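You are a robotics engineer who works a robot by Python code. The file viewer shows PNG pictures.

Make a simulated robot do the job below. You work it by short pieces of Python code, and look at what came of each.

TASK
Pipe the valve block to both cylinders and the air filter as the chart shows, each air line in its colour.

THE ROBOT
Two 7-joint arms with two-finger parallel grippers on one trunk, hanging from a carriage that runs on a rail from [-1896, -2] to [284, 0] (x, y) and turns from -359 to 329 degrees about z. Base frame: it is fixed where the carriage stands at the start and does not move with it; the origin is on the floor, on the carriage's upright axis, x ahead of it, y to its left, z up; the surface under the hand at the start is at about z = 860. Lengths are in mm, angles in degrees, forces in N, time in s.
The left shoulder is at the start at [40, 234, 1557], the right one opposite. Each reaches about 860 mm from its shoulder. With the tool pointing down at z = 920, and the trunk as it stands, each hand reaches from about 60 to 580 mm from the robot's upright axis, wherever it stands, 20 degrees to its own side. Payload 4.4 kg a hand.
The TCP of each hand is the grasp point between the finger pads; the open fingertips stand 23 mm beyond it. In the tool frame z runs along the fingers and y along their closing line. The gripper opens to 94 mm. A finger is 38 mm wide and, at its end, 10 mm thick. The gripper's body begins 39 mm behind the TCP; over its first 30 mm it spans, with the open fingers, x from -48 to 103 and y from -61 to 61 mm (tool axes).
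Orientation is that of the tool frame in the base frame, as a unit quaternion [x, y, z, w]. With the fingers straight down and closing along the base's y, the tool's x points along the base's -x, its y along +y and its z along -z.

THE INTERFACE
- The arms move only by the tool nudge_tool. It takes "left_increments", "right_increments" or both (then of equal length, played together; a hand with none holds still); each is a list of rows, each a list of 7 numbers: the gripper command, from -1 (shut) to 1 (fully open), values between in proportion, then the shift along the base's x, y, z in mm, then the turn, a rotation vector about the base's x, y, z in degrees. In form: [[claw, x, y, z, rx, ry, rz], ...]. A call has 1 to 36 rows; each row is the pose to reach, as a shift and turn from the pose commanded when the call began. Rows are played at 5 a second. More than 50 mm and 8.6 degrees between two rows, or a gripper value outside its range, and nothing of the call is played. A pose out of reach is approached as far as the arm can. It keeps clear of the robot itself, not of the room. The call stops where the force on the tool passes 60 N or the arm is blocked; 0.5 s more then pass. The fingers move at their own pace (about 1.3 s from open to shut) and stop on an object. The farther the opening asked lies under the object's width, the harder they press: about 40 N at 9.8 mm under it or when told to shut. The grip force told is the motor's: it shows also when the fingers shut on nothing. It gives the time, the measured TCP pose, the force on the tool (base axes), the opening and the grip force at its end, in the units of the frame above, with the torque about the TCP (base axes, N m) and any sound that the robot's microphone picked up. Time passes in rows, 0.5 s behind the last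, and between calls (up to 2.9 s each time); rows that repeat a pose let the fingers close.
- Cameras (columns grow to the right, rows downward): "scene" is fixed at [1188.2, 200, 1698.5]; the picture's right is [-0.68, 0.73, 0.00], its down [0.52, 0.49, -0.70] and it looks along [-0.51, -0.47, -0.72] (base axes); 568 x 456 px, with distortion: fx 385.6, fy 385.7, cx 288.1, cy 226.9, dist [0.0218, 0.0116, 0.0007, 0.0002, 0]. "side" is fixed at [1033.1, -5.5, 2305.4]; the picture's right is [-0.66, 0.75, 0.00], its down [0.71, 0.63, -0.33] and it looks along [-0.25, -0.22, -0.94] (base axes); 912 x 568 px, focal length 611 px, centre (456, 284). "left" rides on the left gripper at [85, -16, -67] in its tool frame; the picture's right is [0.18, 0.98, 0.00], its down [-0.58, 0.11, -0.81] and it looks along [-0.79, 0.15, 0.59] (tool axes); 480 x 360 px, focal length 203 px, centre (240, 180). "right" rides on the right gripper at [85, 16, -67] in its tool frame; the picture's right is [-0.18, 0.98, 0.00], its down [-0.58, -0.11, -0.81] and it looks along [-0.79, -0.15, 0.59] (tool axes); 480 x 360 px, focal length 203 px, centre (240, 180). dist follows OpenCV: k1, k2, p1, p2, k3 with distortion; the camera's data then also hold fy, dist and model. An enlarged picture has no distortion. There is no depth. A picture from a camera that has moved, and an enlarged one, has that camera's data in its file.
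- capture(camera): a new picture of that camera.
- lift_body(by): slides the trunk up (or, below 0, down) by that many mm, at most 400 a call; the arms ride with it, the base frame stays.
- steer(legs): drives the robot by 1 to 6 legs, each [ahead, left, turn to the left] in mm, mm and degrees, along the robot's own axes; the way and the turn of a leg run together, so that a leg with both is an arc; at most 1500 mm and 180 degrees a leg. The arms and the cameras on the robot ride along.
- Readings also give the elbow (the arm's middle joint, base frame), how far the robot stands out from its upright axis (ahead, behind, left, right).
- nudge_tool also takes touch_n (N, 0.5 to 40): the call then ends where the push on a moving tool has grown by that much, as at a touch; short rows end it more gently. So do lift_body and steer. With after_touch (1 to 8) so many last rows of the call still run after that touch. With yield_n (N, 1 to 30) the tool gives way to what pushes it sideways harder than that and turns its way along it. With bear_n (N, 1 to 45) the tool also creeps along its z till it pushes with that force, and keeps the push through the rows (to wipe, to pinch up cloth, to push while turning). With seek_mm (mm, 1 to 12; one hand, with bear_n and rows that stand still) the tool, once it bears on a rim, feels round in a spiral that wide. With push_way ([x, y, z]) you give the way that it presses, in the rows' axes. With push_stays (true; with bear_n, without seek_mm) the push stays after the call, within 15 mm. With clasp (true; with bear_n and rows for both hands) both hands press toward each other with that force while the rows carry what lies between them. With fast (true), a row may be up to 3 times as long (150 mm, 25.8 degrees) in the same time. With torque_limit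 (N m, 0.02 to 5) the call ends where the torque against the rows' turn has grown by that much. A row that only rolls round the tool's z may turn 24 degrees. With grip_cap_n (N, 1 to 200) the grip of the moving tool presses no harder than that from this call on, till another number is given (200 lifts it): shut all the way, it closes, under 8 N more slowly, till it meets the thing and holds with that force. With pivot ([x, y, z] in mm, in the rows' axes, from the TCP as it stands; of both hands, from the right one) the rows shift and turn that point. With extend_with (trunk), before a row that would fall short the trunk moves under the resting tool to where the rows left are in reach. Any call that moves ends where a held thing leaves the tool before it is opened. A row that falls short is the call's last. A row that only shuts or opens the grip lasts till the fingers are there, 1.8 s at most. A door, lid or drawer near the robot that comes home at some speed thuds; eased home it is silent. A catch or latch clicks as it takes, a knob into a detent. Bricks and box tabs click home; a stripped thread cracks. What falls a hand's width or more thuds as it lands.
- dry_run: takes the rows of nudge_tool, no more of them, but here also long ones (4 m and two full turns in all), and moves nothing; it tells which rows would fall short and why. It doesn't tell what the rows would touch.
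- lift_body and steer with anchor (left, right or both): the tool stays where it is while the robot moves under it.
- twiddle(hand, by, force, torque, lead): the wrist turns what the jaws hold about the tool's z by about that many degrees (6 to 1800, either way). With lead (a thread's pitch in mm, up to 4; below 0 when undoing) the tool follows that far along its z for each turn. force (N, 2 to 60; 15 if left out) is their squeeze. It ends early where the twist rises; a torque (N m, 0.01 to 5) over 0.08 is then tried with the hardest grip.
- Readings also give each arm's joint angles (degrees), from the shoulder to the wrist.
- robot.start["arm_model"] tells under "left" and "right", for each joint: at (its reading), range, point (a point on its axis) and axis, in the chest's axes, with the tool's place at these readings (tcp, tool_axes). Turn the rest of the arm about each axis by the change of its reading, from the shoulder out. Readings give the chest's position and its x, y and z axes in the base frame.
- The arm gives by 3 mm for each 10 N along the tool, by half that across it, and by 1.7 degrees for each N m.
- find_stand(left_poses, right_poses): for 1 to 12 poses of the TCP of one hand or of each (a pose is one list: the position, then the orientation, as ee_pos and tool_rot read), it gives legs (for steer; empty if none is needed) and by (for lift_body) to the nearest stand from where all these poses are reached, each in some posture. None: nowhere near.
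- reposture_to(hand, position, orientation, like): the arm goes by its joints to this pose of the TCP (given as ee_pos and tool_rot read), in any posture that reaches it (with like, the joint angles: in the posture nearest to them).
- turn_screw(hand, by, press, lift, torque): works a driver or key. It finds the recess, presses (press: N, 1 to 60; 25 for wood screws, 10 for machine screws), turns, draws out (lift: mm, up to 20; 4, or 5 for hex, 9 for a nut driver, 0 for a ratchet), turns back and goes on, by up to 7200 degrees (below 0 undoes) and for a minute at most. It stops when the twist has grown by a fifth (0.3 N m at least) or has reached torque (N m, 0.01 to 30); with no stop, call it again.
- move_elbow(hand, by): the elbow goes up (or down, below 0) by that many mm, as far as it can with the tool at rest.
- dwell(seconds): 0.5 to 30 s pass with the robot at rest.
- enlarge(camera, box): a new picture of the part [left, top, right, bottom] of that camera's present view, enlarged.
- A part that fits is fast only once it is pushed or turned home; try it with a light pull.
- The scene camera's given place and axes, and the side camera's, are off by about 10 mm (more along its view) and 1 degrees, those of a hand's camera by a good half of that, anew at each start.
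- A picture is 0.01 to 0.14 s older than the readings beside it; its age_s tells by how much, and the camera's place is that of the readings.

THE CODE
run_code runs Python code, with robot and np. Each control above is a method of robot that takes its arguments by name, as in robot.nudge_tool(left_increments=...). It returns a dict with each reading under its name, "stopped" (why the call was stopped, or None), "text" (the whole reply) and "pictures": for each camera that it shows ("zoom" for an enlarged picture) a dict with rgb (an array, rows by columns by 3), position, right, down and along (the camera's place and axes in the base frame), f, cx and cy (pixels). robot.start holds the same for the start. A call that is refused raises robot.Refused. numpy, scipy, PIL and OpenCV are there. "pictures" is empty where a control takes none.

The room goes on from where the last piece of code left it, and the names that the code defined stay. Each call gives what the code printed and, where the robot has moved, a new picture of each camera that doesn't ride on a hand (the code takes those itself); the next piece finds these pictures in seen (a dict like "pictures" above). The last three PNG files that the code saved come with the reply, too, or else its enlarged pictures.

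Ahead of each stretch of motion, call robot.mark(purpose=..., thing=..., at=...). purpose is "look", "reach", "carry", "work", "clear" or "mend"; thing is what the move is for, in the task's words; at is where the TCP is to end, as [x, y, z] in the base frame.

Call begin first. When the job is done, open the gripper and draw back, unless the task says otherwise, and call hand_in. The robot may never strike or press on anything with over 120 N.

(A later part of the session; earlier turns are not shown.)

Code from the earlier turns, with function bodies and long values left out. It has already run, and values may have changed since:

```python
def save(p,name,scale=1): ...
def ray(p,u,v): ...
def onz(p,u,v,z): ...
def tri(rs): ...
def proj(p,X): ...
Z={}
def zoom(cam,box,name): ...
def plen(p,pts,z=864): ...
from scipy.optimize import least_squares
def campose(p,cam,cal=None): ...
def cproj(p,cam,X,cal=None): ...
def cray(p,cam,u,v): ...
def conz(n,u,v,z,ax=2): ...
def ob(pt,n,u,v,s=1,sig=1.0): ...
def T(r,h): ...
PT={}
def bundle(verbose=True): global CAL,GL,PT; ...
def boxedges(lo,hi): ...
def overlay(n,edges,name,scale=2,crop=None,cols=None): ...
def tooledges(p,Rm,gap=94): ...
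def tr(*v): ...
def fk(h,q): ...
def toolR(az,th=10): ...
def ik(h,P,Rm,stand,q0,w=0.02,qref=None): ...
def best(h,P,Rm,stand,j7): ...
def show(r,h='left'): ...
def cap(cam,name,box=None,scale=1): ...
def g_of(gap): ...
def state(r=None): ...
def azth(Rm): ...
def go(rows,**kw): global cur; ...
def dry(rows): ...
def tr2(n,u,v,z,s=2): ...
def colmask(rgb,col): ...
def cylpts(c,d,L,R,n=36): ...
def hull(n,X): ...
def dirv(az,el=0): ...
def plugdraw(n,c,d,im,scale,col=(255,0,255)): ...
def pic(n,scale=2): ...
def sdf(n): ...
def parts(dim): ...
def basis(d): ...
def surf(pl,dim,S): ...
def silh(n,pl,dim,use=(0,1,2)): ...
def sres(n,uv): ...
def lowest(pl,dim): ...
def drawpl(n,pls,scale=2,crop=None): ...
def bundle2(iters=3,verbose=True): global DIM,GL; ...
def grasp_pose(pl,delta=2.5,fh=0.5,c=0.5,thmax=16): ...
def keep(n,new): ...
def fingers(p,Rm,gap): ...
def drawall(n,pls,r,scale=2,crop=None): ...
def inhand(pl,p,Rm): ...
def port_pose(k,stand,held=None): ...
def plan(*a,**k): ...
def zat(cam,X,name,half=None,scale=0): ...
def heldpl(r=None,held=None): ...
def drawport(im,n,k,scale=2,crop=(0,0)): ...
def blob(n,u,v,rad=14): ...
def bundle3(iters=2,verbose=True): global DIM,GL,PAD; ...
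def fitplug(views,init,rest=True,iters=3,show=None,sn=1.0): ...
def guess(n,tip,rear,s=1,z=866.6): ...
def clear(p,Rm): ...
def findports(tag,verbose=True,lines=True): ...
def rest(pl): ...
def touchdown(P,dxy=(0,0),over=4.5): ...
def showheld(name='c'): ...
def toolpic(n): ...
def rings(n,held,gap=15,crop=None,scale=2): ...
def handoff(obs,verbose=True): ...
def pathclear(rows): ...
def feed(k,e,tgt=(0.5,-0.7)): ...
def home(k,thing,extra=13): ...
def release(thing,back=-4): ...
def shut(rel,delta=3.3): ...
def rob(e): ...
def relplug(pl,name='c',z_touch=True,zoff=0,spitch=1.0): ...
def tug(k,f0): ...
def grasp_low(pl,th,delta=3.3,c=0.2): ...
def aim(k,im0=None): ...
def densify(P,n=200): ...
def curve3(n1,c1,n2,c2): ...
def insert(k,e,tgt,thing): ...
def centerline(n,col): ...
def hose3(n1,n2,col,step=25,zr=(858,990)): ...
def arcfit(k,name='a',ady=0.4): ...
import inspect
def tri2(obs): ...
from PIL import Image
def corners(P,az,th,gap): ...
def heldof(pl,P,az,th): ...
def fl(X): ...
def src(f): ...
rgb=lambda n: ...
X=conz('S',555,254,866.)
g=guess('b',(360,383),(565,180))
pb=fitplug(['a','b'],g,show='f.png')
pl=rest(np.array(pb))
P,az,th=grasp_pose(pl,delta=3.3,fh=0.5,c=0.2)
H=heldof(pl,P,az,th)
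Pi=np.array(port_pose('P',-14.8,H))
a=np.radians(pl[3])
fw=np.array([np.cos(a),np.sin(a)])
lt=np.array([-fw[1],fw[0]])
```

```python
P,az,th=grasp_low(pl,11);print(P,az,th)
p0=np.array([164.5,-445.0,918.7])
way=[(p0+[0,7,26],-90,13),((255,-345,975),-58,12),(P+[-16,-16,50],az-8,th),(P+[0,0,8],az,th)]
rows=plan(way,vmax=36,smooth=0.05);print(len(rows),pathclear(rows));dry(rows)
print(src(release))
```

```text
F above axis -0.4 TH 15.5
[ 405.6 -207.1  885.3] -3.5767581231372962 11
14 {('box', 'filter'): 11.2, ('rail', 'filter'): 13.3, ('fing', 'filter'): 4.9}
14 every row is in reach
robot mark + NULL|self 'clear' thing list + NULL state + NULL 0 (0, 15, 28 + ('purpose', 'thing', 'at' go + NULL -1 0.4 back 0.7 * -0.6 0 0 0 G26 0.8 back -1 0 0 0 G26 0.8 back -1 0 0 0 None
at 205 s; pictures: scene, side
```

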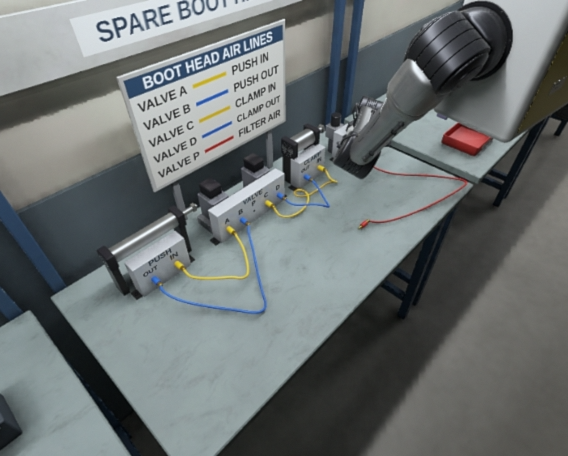

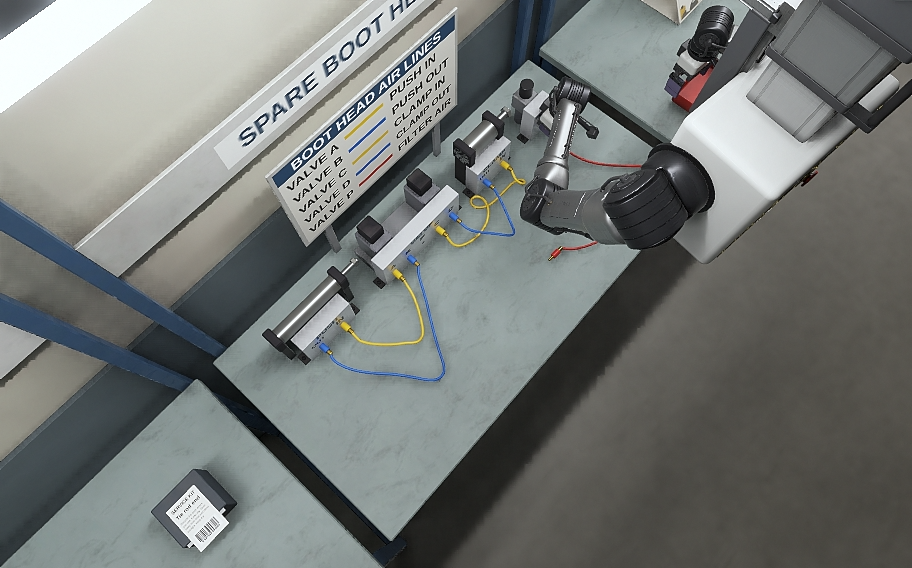

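```python
release('red air line',-2)
X=np.array([422,-209,866.])
zat('side',X,'b',26,0);zat('scene',X,'a',22,0)
pb2=fitplug(['a','b'],np.array(pb),show='f.png')
assert np.linalg.norm(np.array(pb2)[:2]-np.array(pb)[:2])<6
pl=rest(np.array(pb2));P,az,th=grasp_low(pl,11)
way=[(p0+[0,7,26],-90,13),((255,-345,975),-58,12),(P+[-16,-16,50],az-8,th),(P+[0,0,8],az,th)]
rows=plan(way,vmax=36,smooth=0.05)
for r_ in rows: r_[0]=float(g_of(34))
print(np.round(rows[:4],1))
robot.mark(purpose='reach',thing='free plug of the red air line',at=[float(v) for v in P])
r=go(rows);state()
rel=relplug(pl,z_touch=False);print(rel[0],rel[1])
```

```text
t 206.1 stopped None pos [165.0, -444.4, 917.8] F [0.2, -0.9, 0.1] Tq [-0.04, 0.0, -0.01] gap 25.5 gf 0.1 q [28.0, -1.1, -60.2, 72.4, 11.5, -82.7, 64.9] el [450.2, -255.0, 1114.3]
   az,th [-89.91, 13.24] roll 0.07 rows 3 chest z 1436.3
    ["left joints allow a turn about the tool's z of: [280.0, -70.0]"]
plug [ 446.1 -209.5  865.    -4.5   -7.2] hand offs [0. 0. 0.] low -0.0 rms 0.31
F above axis -0.5 TH 18.2
[[-0.3  1.2  3.3  8.5  0.1  0.   0.5]
 [-0.3  8.7 14.7 25.7  0.3  0.   3.1]
 [-0.3 30.5 38.2 37.2  0.6  0.1 10.9]
 [-0.3 52.7 61.1 44.7  0.8  0.2 18.7]]
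t 209.4 stopped None pos [405.3, -204.0, 893.9] F [1.1, 0.2, -0.2] Tq [-0.02, 0.01, 0.0] gap 33.7 gf 0.1 q [-20.6, 16.5, -35.9, 115.7, -7.7, -96.8, 131.3] el [609.6, 23.3, 1089.9]
   az,th [-4.61, 10.91] roll -0.02 rows 14 chest z 1435.9
    ["left joints allow a turn about the tool's z of: [360.0, -70.0]"]
plug [ 447.6 -211.1  865.3   -4.2   -6.3] edge 0.15 delta 7.2 lateral -3.0 F above axis 7.8 TH 17.3 yaw 0.4
[ 447.6 -211.1  865.3   -4.2   -6.3] [ 404.5 -204.9  894. ]
at 209 s; pictures: scene, side, f.png, c.png
```

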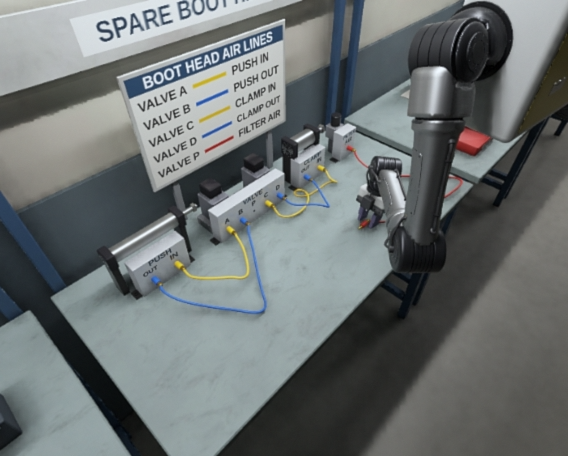

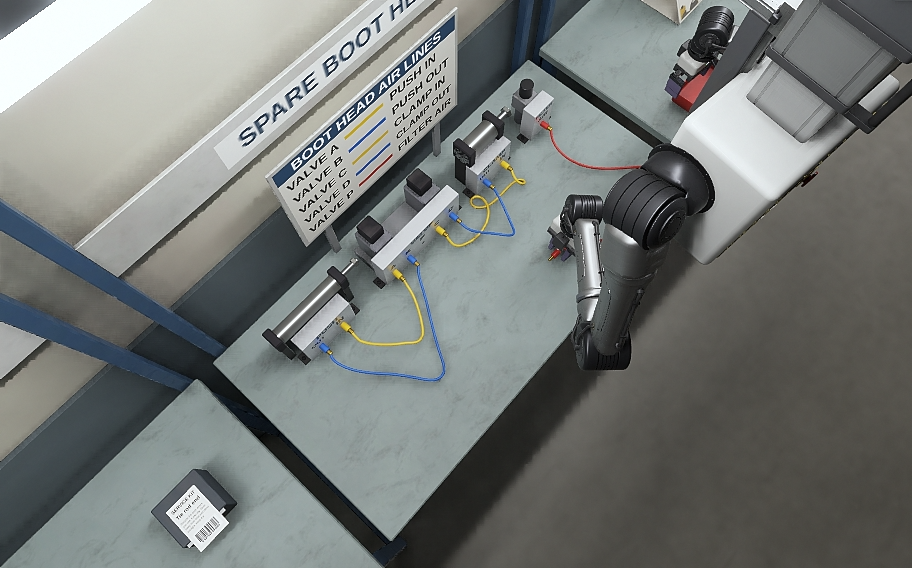

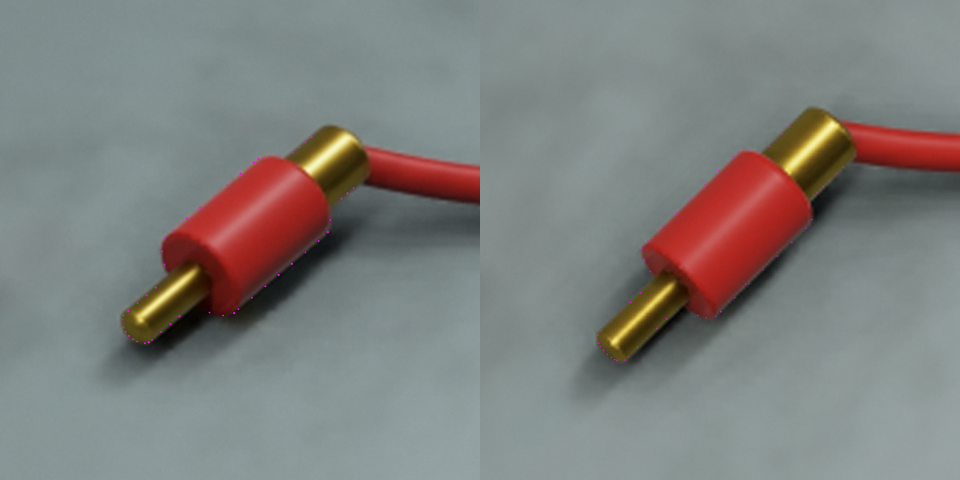

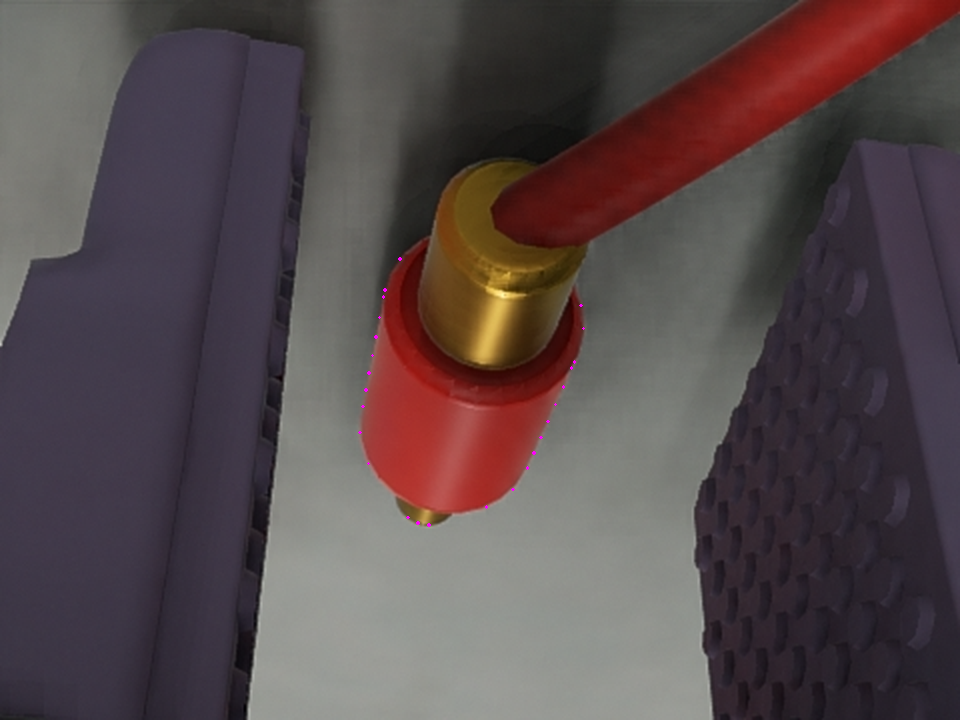

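```python
touchdown(P,(1.0,-2.7))
rel=relplug(rest(np.array([*pl[:3],-4.3,-6.5])));print(rel[0],rel[1])
```

```text
t 210.8 stopped stopped in row 4 (left hand): the force on the tool changed by as much as was asked; the commanded pose now lies on the row's line, as far along as the tool got pos [405.2, -209.3, 885.6] F [-1.2, -0.8, -0.1] Tq [0.0, -0.03, 0.01] gap 33.7 gf 0.0 q [-20.2, 16.3, -35.5, 114.1, -7.4, -95.6, 131.0] el [608.5, 20.1, 1088.1]
   az,th [-4.72, 10.91] roll -0.01 rows 7 chest z 1437.1
    ["left joints allow a turn about the tool's z of: [360.0, -70.0]", "stopped in row 4 (left hand): the force on the tool changed by as much as was asked; the commanded pose now lies on the row's line, as far along as the tool got"]
low corner z 859.9
plug [ 446.1 -210.6  865.6   -4.1   -6.5] edge 0.29 delta 3.3 lateral 0.6 F above axis -0.6 TH 17.4 yaw 0.6
[ 446.1 -210.6  865.6   -4.1   -6.5] [ 405.7 -208.3  885.6]
at 211 s; pictures: scene, side, c.png
```

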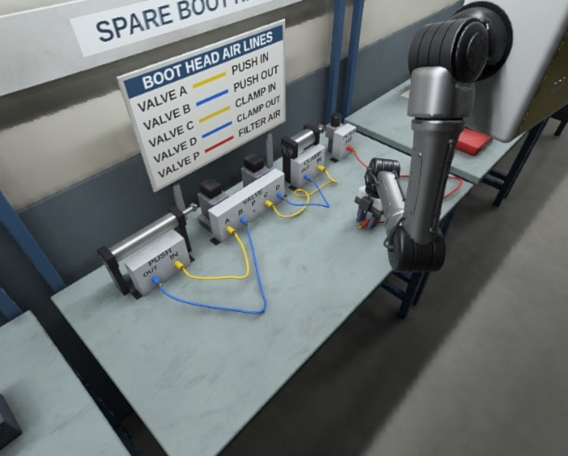

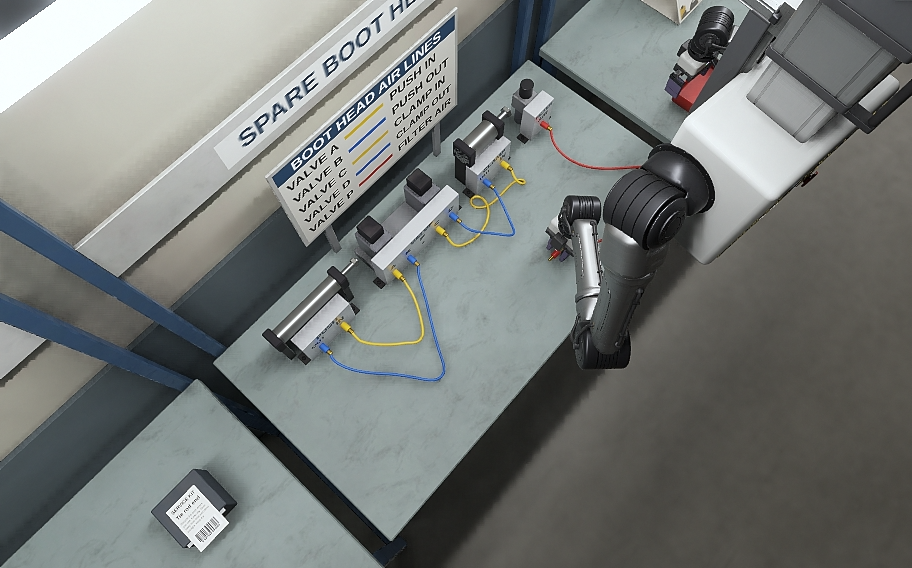

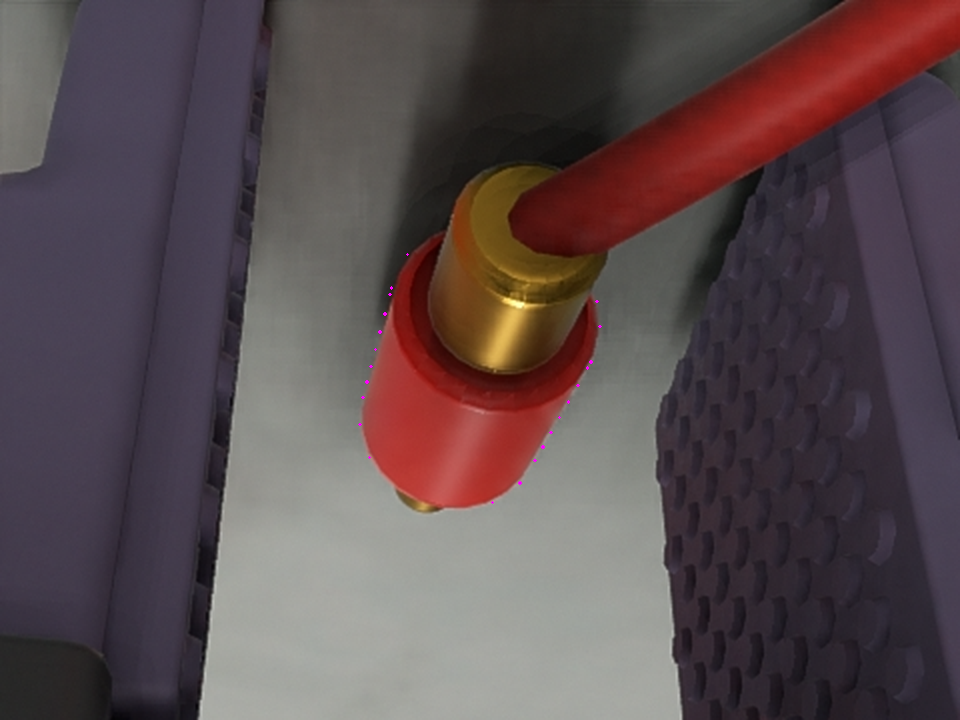

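```python
HELD=shut(rel,4.4);print(HELD)
```

```text
t 211.4 stopped None pos [404.6, -207.1, 886.1] F [0.4, -0.2, -1.0] Tq [-0.02, 0.01, 0.0] gap 13.5 gf 39.7 q [-20.3, 16.1, -35.5, 114.1, -7.5, -95.6, 131.2] el [607.5, 23.4, 1088.4]
   az,th [-4.26, 10.91] roll -0.05 rows 3 chest z 1437.2
    ["left joints allow a turn about the tool's z of: [360.0, -70.0]"]
held (array([-37. ,   0. ,  27.6]), np.float64(17.414559392461005))
(array([-37. ,   0. ,  27.6]), np.float64(17.414559392461005))
at 211 s; pictures: scene, side
```

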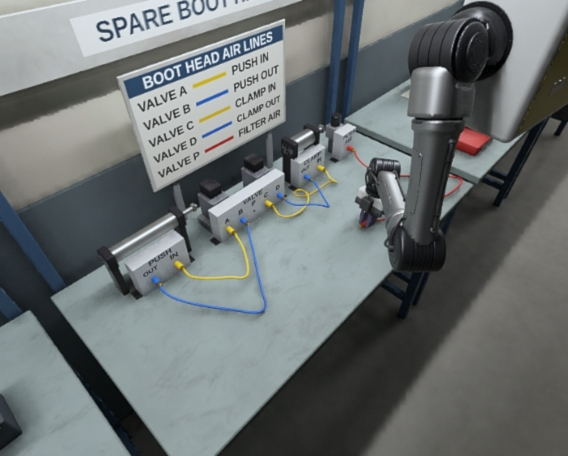

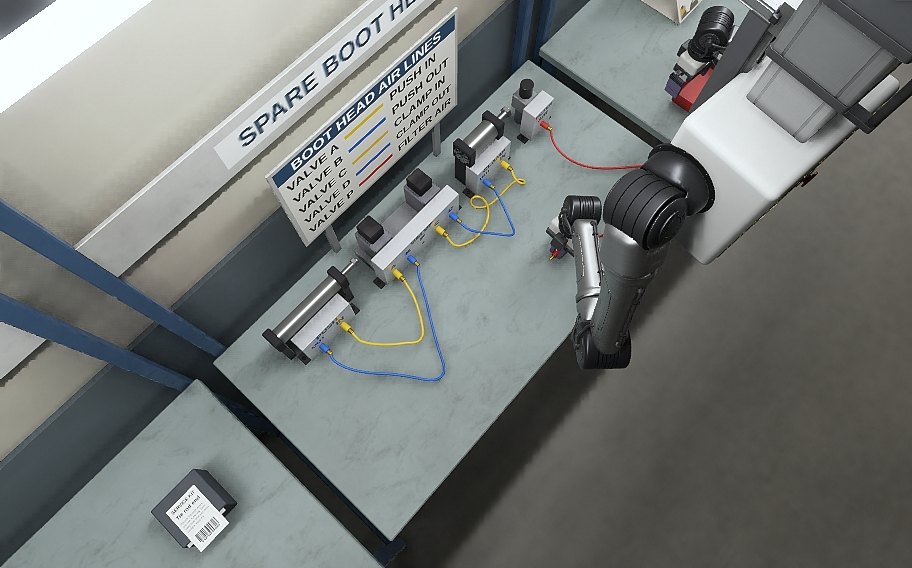

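```python
cap('left','h',[200,100,290,205],0);im0=rings('h',HELD,13)
zat('scene',np.array([432,-209,866.]),'a',14,0)
Image.fromarray(np.hstack([im0,np.array(pic('a').resize((878,700)))])).save('r.png')
```

```text
at 211 s; pictures: r.png
```

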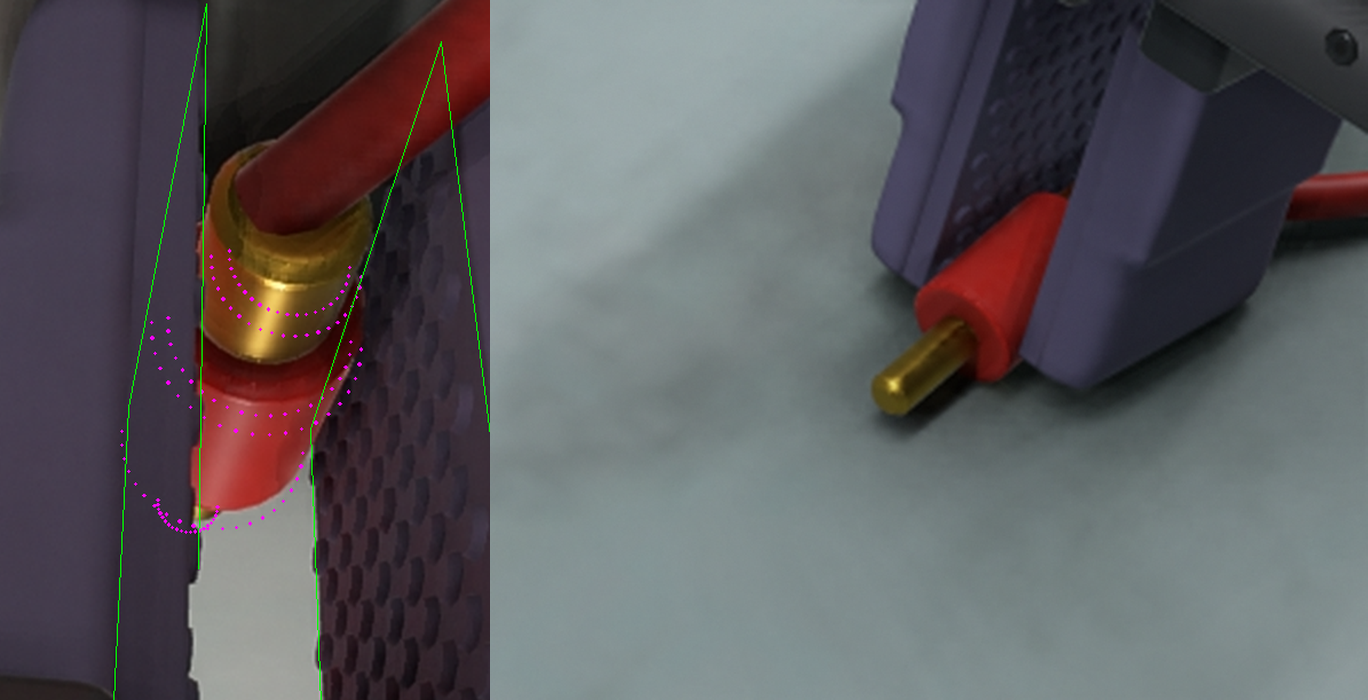

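```python
print(src(relplug)[:600])
cap('left','h',[222,118,278,182],0)
im=pic('h');print(im.size);im.save('h2.png')
pic('c').save('c2.png')
```

```text
pl name spitch S_ dz it sc zat + NULL 'left' pl None 3 22 dirv + NULL pl 3 * - name 62 toolpic + NULL name p, Rm z_touch to L1 p, Rm (18.7, 0, 22.6 @ + 2 0.15 - GL 0 - to L2 zoff dz pl copy + NULL|self q, q 2 dz += np r_ q 0 x range + NULL 4 to L4 it silh + NULL name x None 5 DIM S_ Z name 'f' np linalg norm + NULL|self q None 3 Z name 'position' - / sc S_ dz it name pl sc spitch <code object f at 0x55f9147400c0, file "code52", line 8> closure f least_squares + NULL f, x x x to L3 x None 5 q dirv + NULL q 3 q 4 d basis + NULL d a, b p, Rm (-18.7, 0, 22.6 @ + F print + NULL 'plug' q 'edge' roun
(960, 720)
at 211 s; pictures: h2.png, c2.png
```

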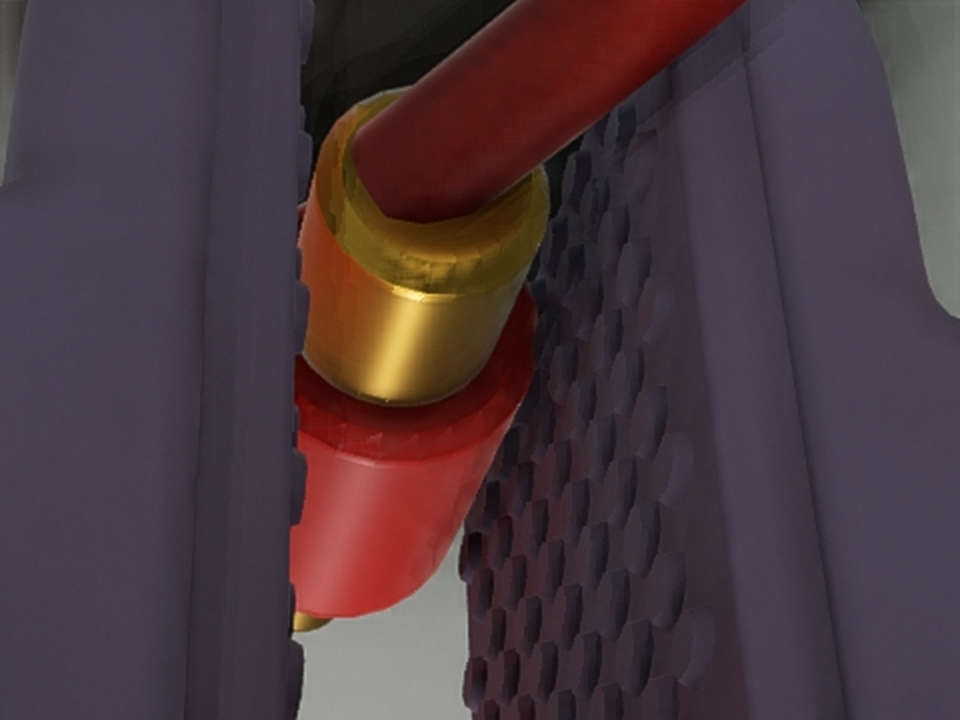

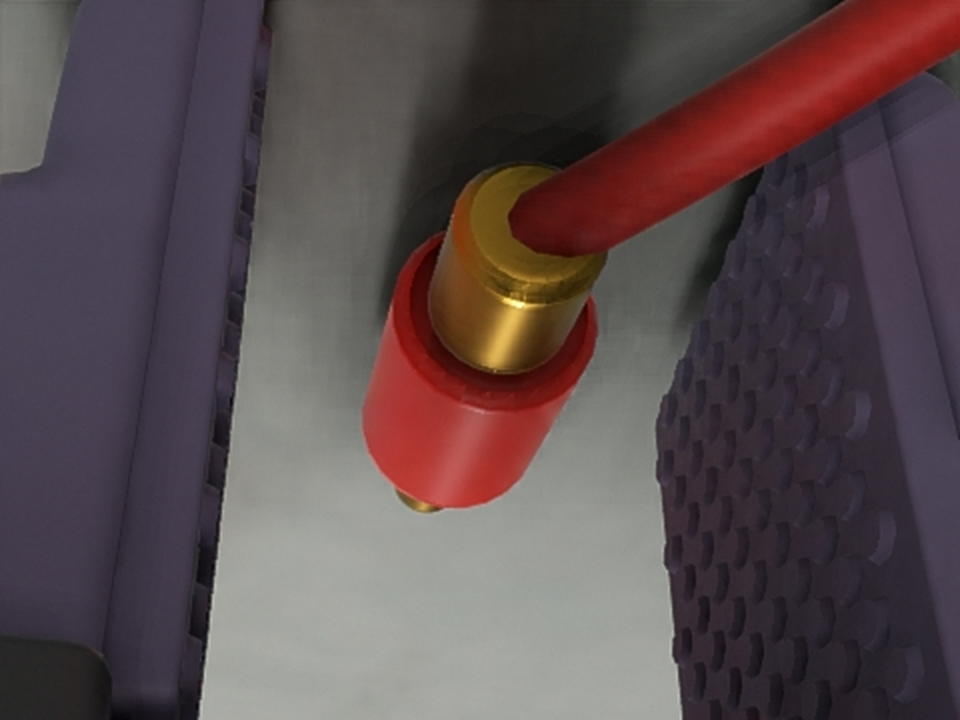

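```python
def ringv(n,tip,TH,s,r_,f=np.max):
    p,Rm=toolpic(n);t=np.radians(TH)
    d=np.array([np.cos(t),0,-np.sin(t)]);a=np.array([0,1.,0]);b=np.cross(d,a)
    ph=np.linspace(0,2*np.pi,90)
    X=np.array(tip)+d*s+r_*(np.outer(np.cos(ph),a)+np.outer(np.sin(ph),b))
    return f(cproj(Z[n],'left',p+X@Rm.T)[:,1])*2
tipc=rel[2].T@(rel[0][:3]-rel[1]);THc=17.4;print(tipc)
RG=[(46,4.95,304,298),(36.2,4.95,373,405),(35.2,7.55,410,462),(15.5,7.55,507,617),(1,2.75,513,631)]
cal=[]
for s,r_,vc,vh in RG:
    s2=least_squares(lambda x:ringv('c',tipc,THc,x[0],r_)-vc,[s],diff_step=1e-2).x[0];cal.append(s2)
print(np.round(cal,1))
def zfront(tip,TH):  # height of sleeve's front below TCP with tool lean 10.9
    t=np.radians(TH);c=np.array(tip)+np.array([np.cos(t),0,-np.sin(t)])*15.5
    l=np.radians(10.9);return c[2]*np.cos(l)+c[0]*np.sin(l)
z0=zfront(tipc,THc)
for dz in (-0.5,0,0.5,1.0):
    f=lambda x:[ringv('h',[x[0],0,x[1]],x[2],s2,g[1])-g[3] for s2,g in zip(cal,RG)]+[30*(zfront([x[0],0,x[1]],x[2])-z0-dz)]
    o=least_squares(f,[-34,26.7,17],diff_step=1e-3);print(dz,np.round(o.x,1),np.round(o.fun,1))
```

```text
[-35.9   1.   27.3]
[46.9 36.3 35.9 15.8  0.6]
-0.5 [-33.   26.1  16.6] [-1.2  1.9 -0.  -0.7 -0.   0. ]
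0 [-33.9  26.7  16.4] [-0.7  2.  -0.6 -1.2  0.4 -0.1]
0.5 [-34.7  27.3  16.2] [-0.2  2.1 -1.1 -1.7  0.8 -0.1]
1.0 [-35.6  27.9  15.9] [ 0.2  2.1 -1.6 -2.2  1.2 -0.2]
at 211 s; pictures: none, as the robot has not moved
```

```python
HELD=(np.array([-34.2,0,26.9]),16.4)
cap('left','h',[200,100,290,205],0);im0=rings('h',HELD,13)
Pp=np.array(port_pose('P',10))+[0.0,0,0.6];print(Pp,clear(port_pose('P',-14.5),toolR(-90,HELD[1])))
p0=np.array([404.6,-207.1,886.1])
rows=plan([(p0+[5,-3,28],-6,11.5),((505,-265,975),-35,13),((610,-370,972),-78,15.5),(Pp+[-1,8,20],-90,HELD[1]),(Pp,-90,HELD[1])],vmax=30,smooth=0.04)
pc=pathclear(rows);print(len(rows),pc);dry(rows)
```

```text
[ 633.8 -420.2  917.3] {('box', 'valve'): 2.8, ('rail', 'valve'): 12.6, ('fing', 'valve'): 0.9}
15 {('box', 'valve'): 18.3}
15 every row is in reach
at 211 s; pictures: scene, side, 596_zoom.png
```

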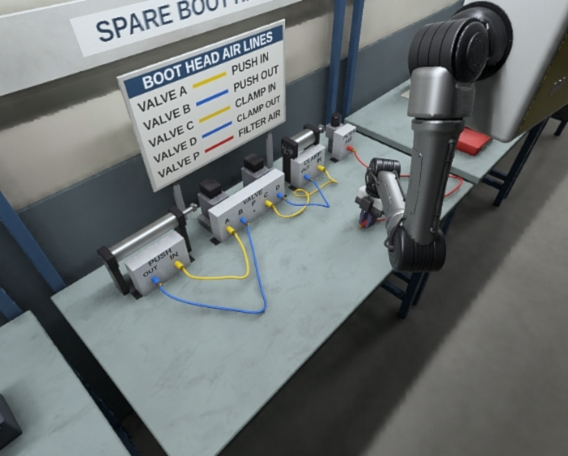

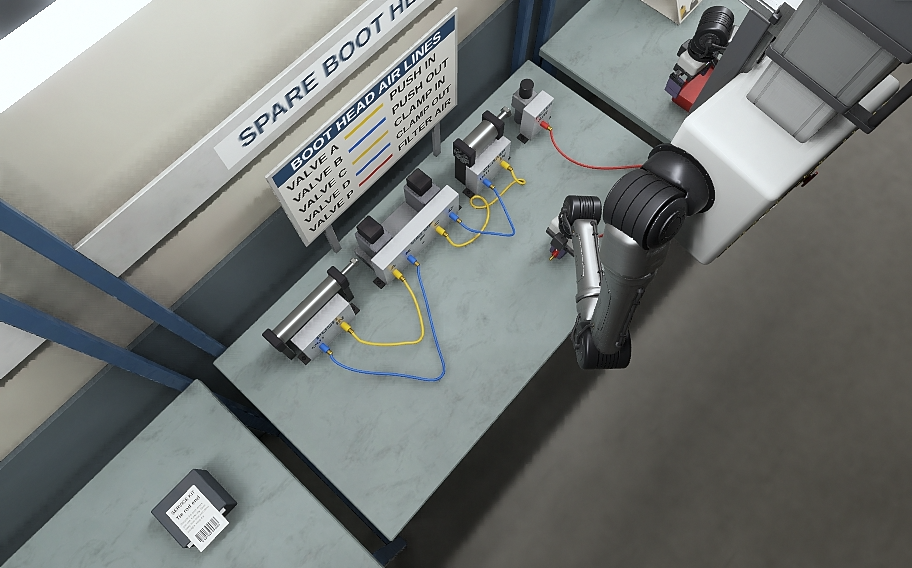

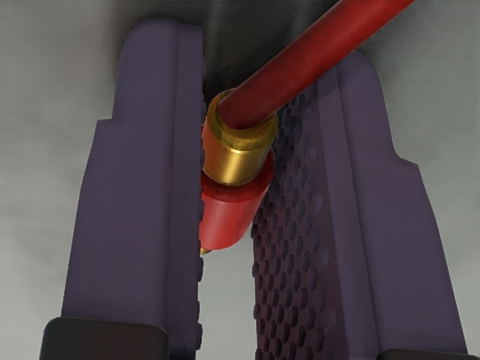

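```python
robot.mark(purpose='carry',thing='red air line to valve port P',at=[float(v) for v in Pp])
r=go(rows);state()
e=aim('P',im0);print(e)
e=arcfit('P');print(e)
```

```text
t 214.9 stopped None pos [633.9, -421.1, 917.5] F [-0.3, 0.1, -0.4] Tq [0.03, 0.04, 0.03] gap 13.5 gf 39.8 q [0.0, 56.3, -36.2, 101.9, 33.9, -56.2, 45.1] el [802.2, -132.7, 1213.5]
   az,th [-89.85, 16.34] roll -0.1 rows 15 chest z 1436.2
    ["left joints allow a turn about the tool's z of: [280.0, -210.0]"]
[]
reading: tip - port [0.1 9.1 0.7]  picture pose: [2.5 8.8 0.5]
None
4 w [-1.   0.4  1.7] tip - port [1.5 9.2 2.3]
[1.5 9.2 2.3]
at 217 s; pictures: scene, side, c.png, a.png
```

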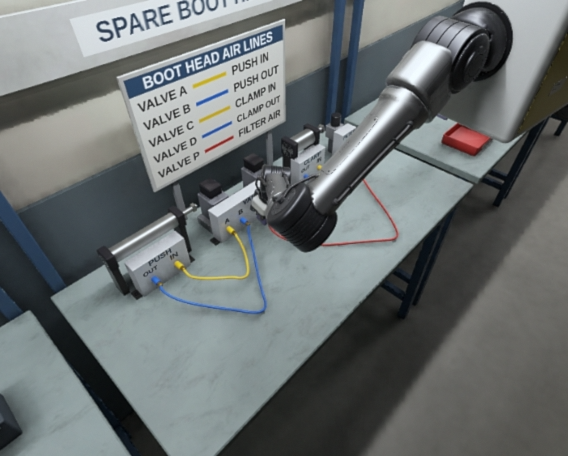

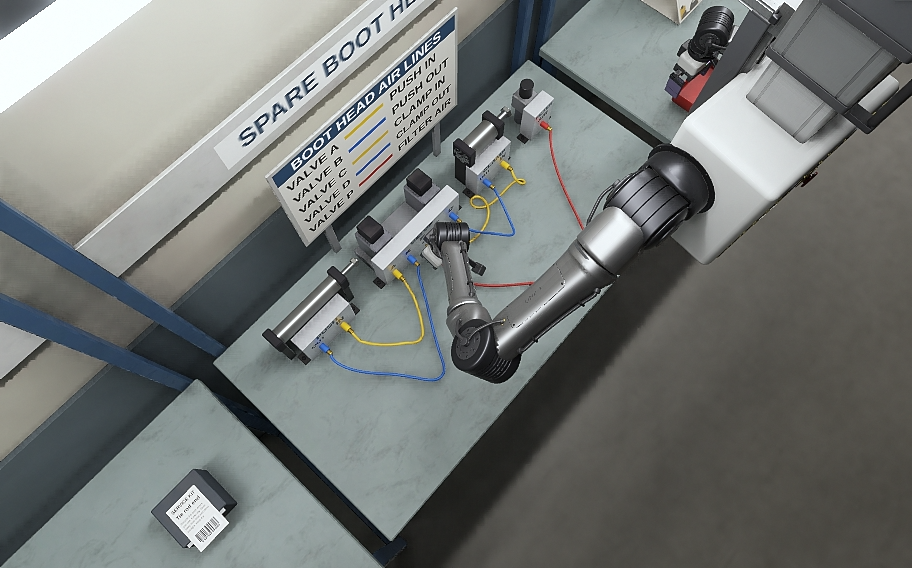

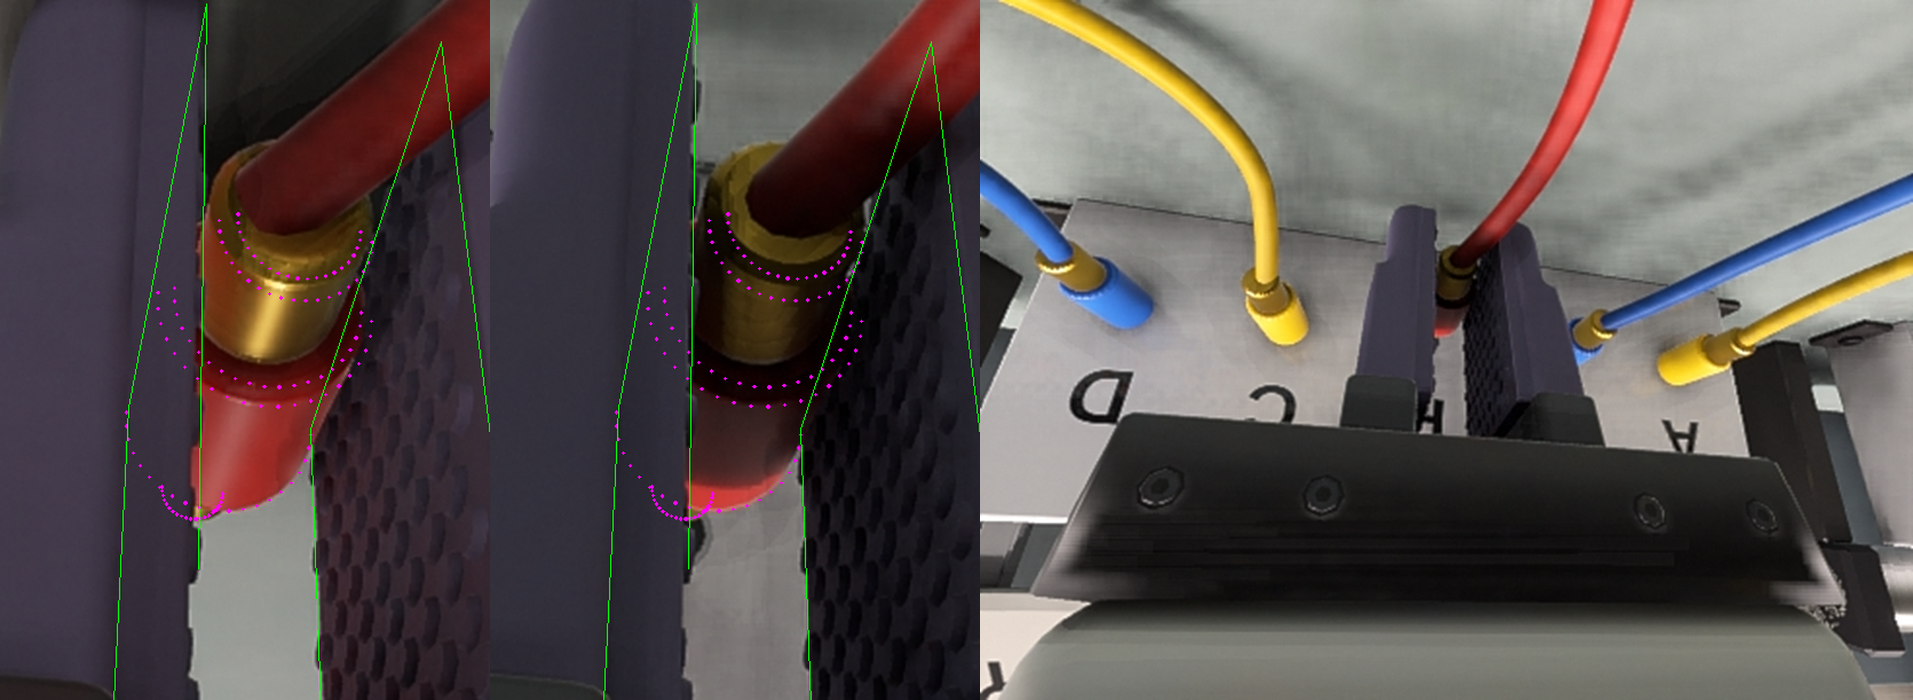

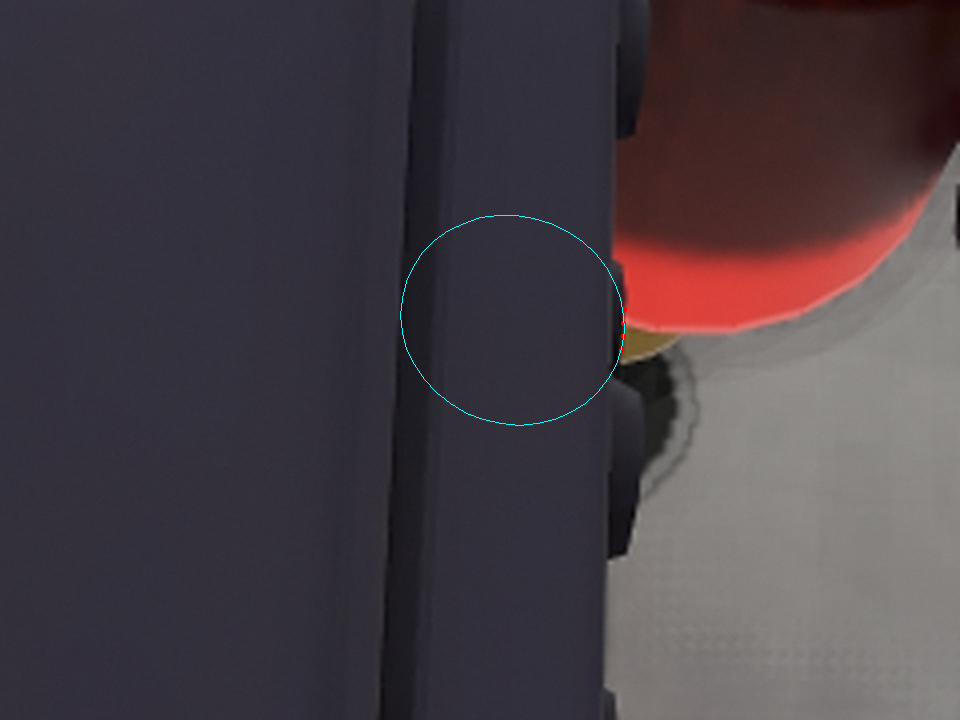

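```python
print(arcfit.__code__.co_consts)
pts=np.array([(665,350),(674,375),(678,402),(673,432),(659,455),(645,467)])/2
p,Rm=toolpic('a')
for yy in (8.3,9.0,9.7):
  for rad in (3.3,3.5):
    tip=p+Rm@HELD[0]
    wy=PT['P'][1]+yy-tip[1]
    Q=np.array([conz('a',u,v,PT['P'][1]-wy,1) for u,v in pts])
    o=least_squares(lambda c:np.hypot(Q[:,0]-c[0],Q[:,2]-c[1])-rad,[Q[:,0].mean()-3,Q[:,2].mean()])
    print(yy,rad,'tip-port',np.round([tip[0]-o.x[0],tip[2]-o.x[1]],2),np.round(o.fun,2))
```

```text
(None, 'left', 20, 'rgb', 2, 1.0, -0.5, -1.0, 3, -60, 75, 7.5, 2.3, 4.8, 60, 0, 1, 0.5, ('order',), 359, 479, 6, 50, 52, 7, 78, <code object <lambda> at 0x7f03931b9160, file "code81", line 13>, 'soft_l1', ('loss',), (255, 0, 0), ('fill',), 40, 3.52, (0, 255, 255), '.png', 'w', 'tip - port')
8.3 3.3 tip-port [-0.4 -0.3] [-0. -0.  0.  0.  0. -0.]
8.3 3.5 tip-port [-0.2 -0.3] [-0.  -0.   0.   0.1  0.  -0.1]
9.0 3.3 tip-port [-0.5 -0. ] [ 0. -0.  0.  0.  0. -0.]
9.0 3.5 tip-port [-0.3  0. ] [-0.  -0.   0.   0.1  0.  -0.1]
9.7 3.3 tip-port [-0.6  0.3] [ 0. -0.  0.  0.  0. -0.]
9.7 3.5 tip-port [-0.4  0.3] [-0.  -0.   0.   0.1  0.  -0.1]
at 217 s; pictures: none, as the robot has not moved
```

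```python
e=np.array([-0.3,9.0,0.1])
d=insert('P',e,(-0.4,0.3),'red air line into valve port P')
print(d)
```

```text
t 220.6 stopped stopped in row 8 (left hand): the force on the tool changed by as much as was asked; the commanded pose now lies on the row's line, as far along as the tool got pos [634.5, -439.8, 918.8] F [0.6, 0.3, -0.7] Tq [-0.02, -0.01, 0.04] gap 13.5 gf 40.0 q [2.7, 55.0, -36.5, 99.5, 35.2, -57.0, 42.9] el [800.0, -144.6, 1204.0]
   az,th [-90.16, 16.42] roll 0.02 rows 9 chest z 1436.2
    ["left joints allow a turn about the tool's z of: [270.0, -210.0]", "stopped in row 8 (left hand): the force on the tool changed by as much as was asked; the commanded pose now lies on the row's line, as far along as the tool got"]
depth 9.7
t 221.6 stopped None pos [634.3, -445.1, 918.3] F [0.1, 15.7, 9.3] Tq [-0.08, 0.02, -0.03] gap 13.5 gf 39.8 q [4.1, 54.5, -36.7, 98.2, 36.1, -57.5, 41.5] el [795.7, -148.5, 1205.7]
   az,th [-90.23, 16.01] roll 0.11 rows 5 chest z 1435.9
    ["left joints allow a turn about the tool's z of: [270.0, -210.0]", 'heard: snap']
tip - port [  0.3 -14.8   1.3]
9.699999999999989
at 222 s; pictures: scene, side
```

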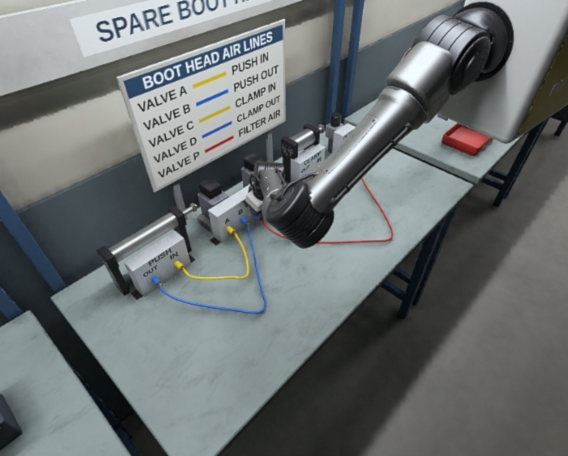

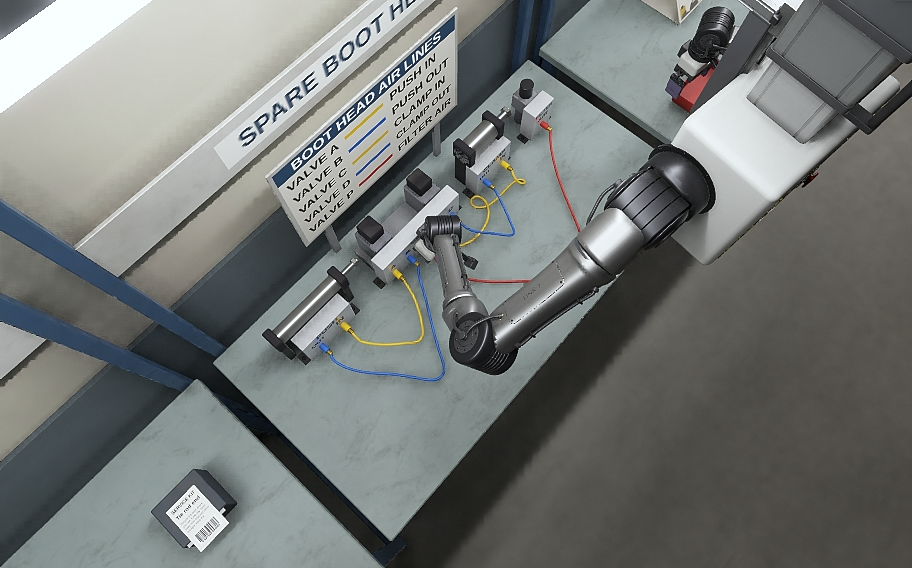

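```python
tug('P',15.7)
p0=np.array([634.3,-445.0,918.0])
rows=plan([(p0+[0,7,26],-90,16),((600,-370,1000),-86,10),((480,-250,1060),-75,0)],vmax=36,smooth=0.05)
print(len(rows),pathclear(rows));dry(rows)
```

```text
t 222.7 stopped None pos [634.2, -444.9, 918.0] F [-0.3, -5.6, -2.5] Tq [0.0, 0.03, 0.01] gap 13.5 gf 39.5 q [3.2, 54.7, -36.5, 98.7, 35.5, -57.0, 42.2] el [796.0, -145.4, 1205.8]
   az,th [-90.16, 16.42] roll 0.02 rows 5 chest z 1436.0
    ["left joints allow a turn about the tool's z of: [270.0, -210.0]"]
tip - port [  0.3 -14.7   1.3]
11 {('box', 'valve'): 12.7, ('rail', 'valve'): 15.4, ('fing', 'valve'): 3.5}
11 every row is in reach
at 223 s; pictures: scene, side
```

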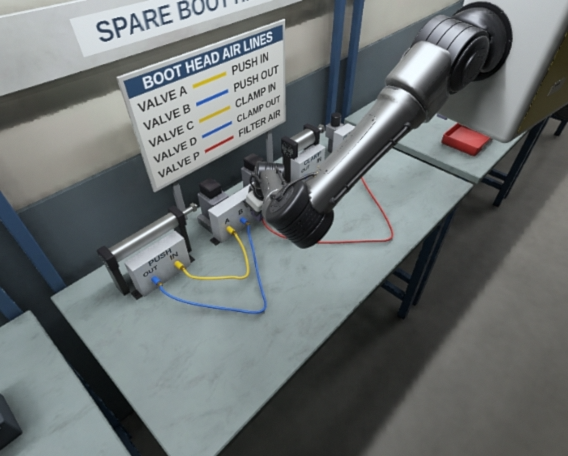

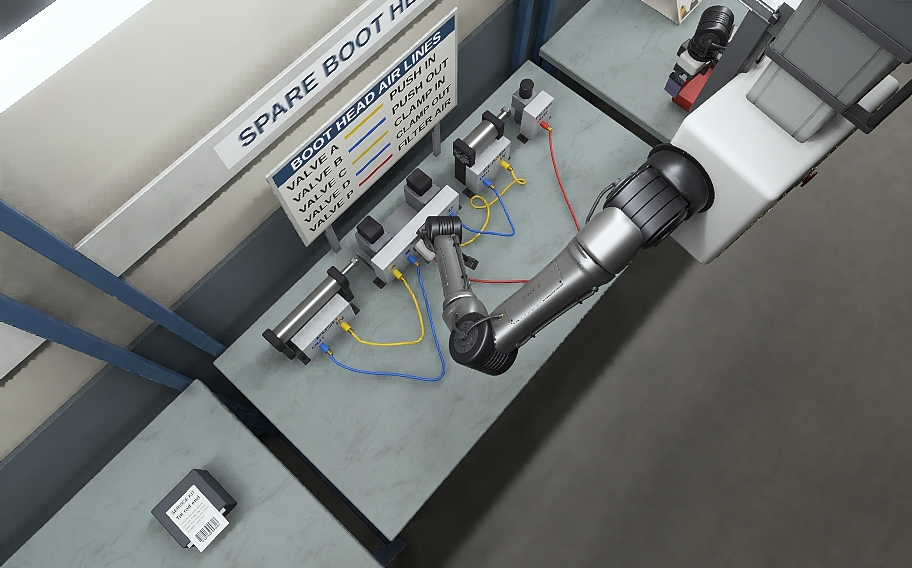

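```python
release('red air line',-2)
end=(440,-220,1050)
rows=plan([(p0+[0,7,28],-90,16),((600,-370,1000),-86,10),(end,-70,0)],vmax=36,smooth=0.05)
for r_ in rows: r_[0]=float(g_of(32)) if r_[3]<45 else 1.0
print(np.round(rows[:5],1))
robot.mark(purpose='clear',thing='piped air lines',at=[float(v) for v in end])
r=go(rows);state()
cap('side','s1',[270,90,590,400],1)
cap('scene','s2',[110,110,410,330],2)
cap('left','s3',None,2)
```

```text
t 223.8 stopped None pos [634.0, -444.3, 918.4] F [-1.6, -4.7, 0.4] Tq [-0.1, 0.06, -0.06] gap 26.1 gf 0.0 q [3.1, 54.6, -36.4, 98.7, 35.3, -56.5, 42.2] el [797.8, -143.4, 1207.2]
   az,th [-90.1, 16.91] roll -0.15 rows 3 chest z 1436.1
    ["left joints allow a turn about the tool's z of: [270.0, -210.0]"]
[[ -0.3  -0.3   2.7   8.9   0.3  -0.    0.1]
 [ -0.3  -3.4  12.5  28.8   1.4  -0.    0.5]
 [  1.  -15.2  37.   52.    3.6   0.    1.9]
 [  1.  -29.1  63.2  72.2   5.9   0.1   3.5]
 [  1.  -49.7  88.7  86.1   7.9   0.3   5.6]]
t 226.8 stopped None pos [440.7, -219.1, 1047.2] F [0.0, 0.2, 0.0] Tq [0.02, 0.02, -0.02] gap 94.1 gf 0.0 q [-4.7, 40.8, -44.7, 143.8, 25.6, -107.9, 89.3] el [735.7, -97.8, 1137.8]
   az,th [-70.3, -0.39] roll 0.15 rows 12 chest z 1435.3
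    ["left joints allow a turn about the tool's z of: [320.0, -100.0]"]
at 227 s; pictures: scene, side, s1.png, s2.png, s3.png
```

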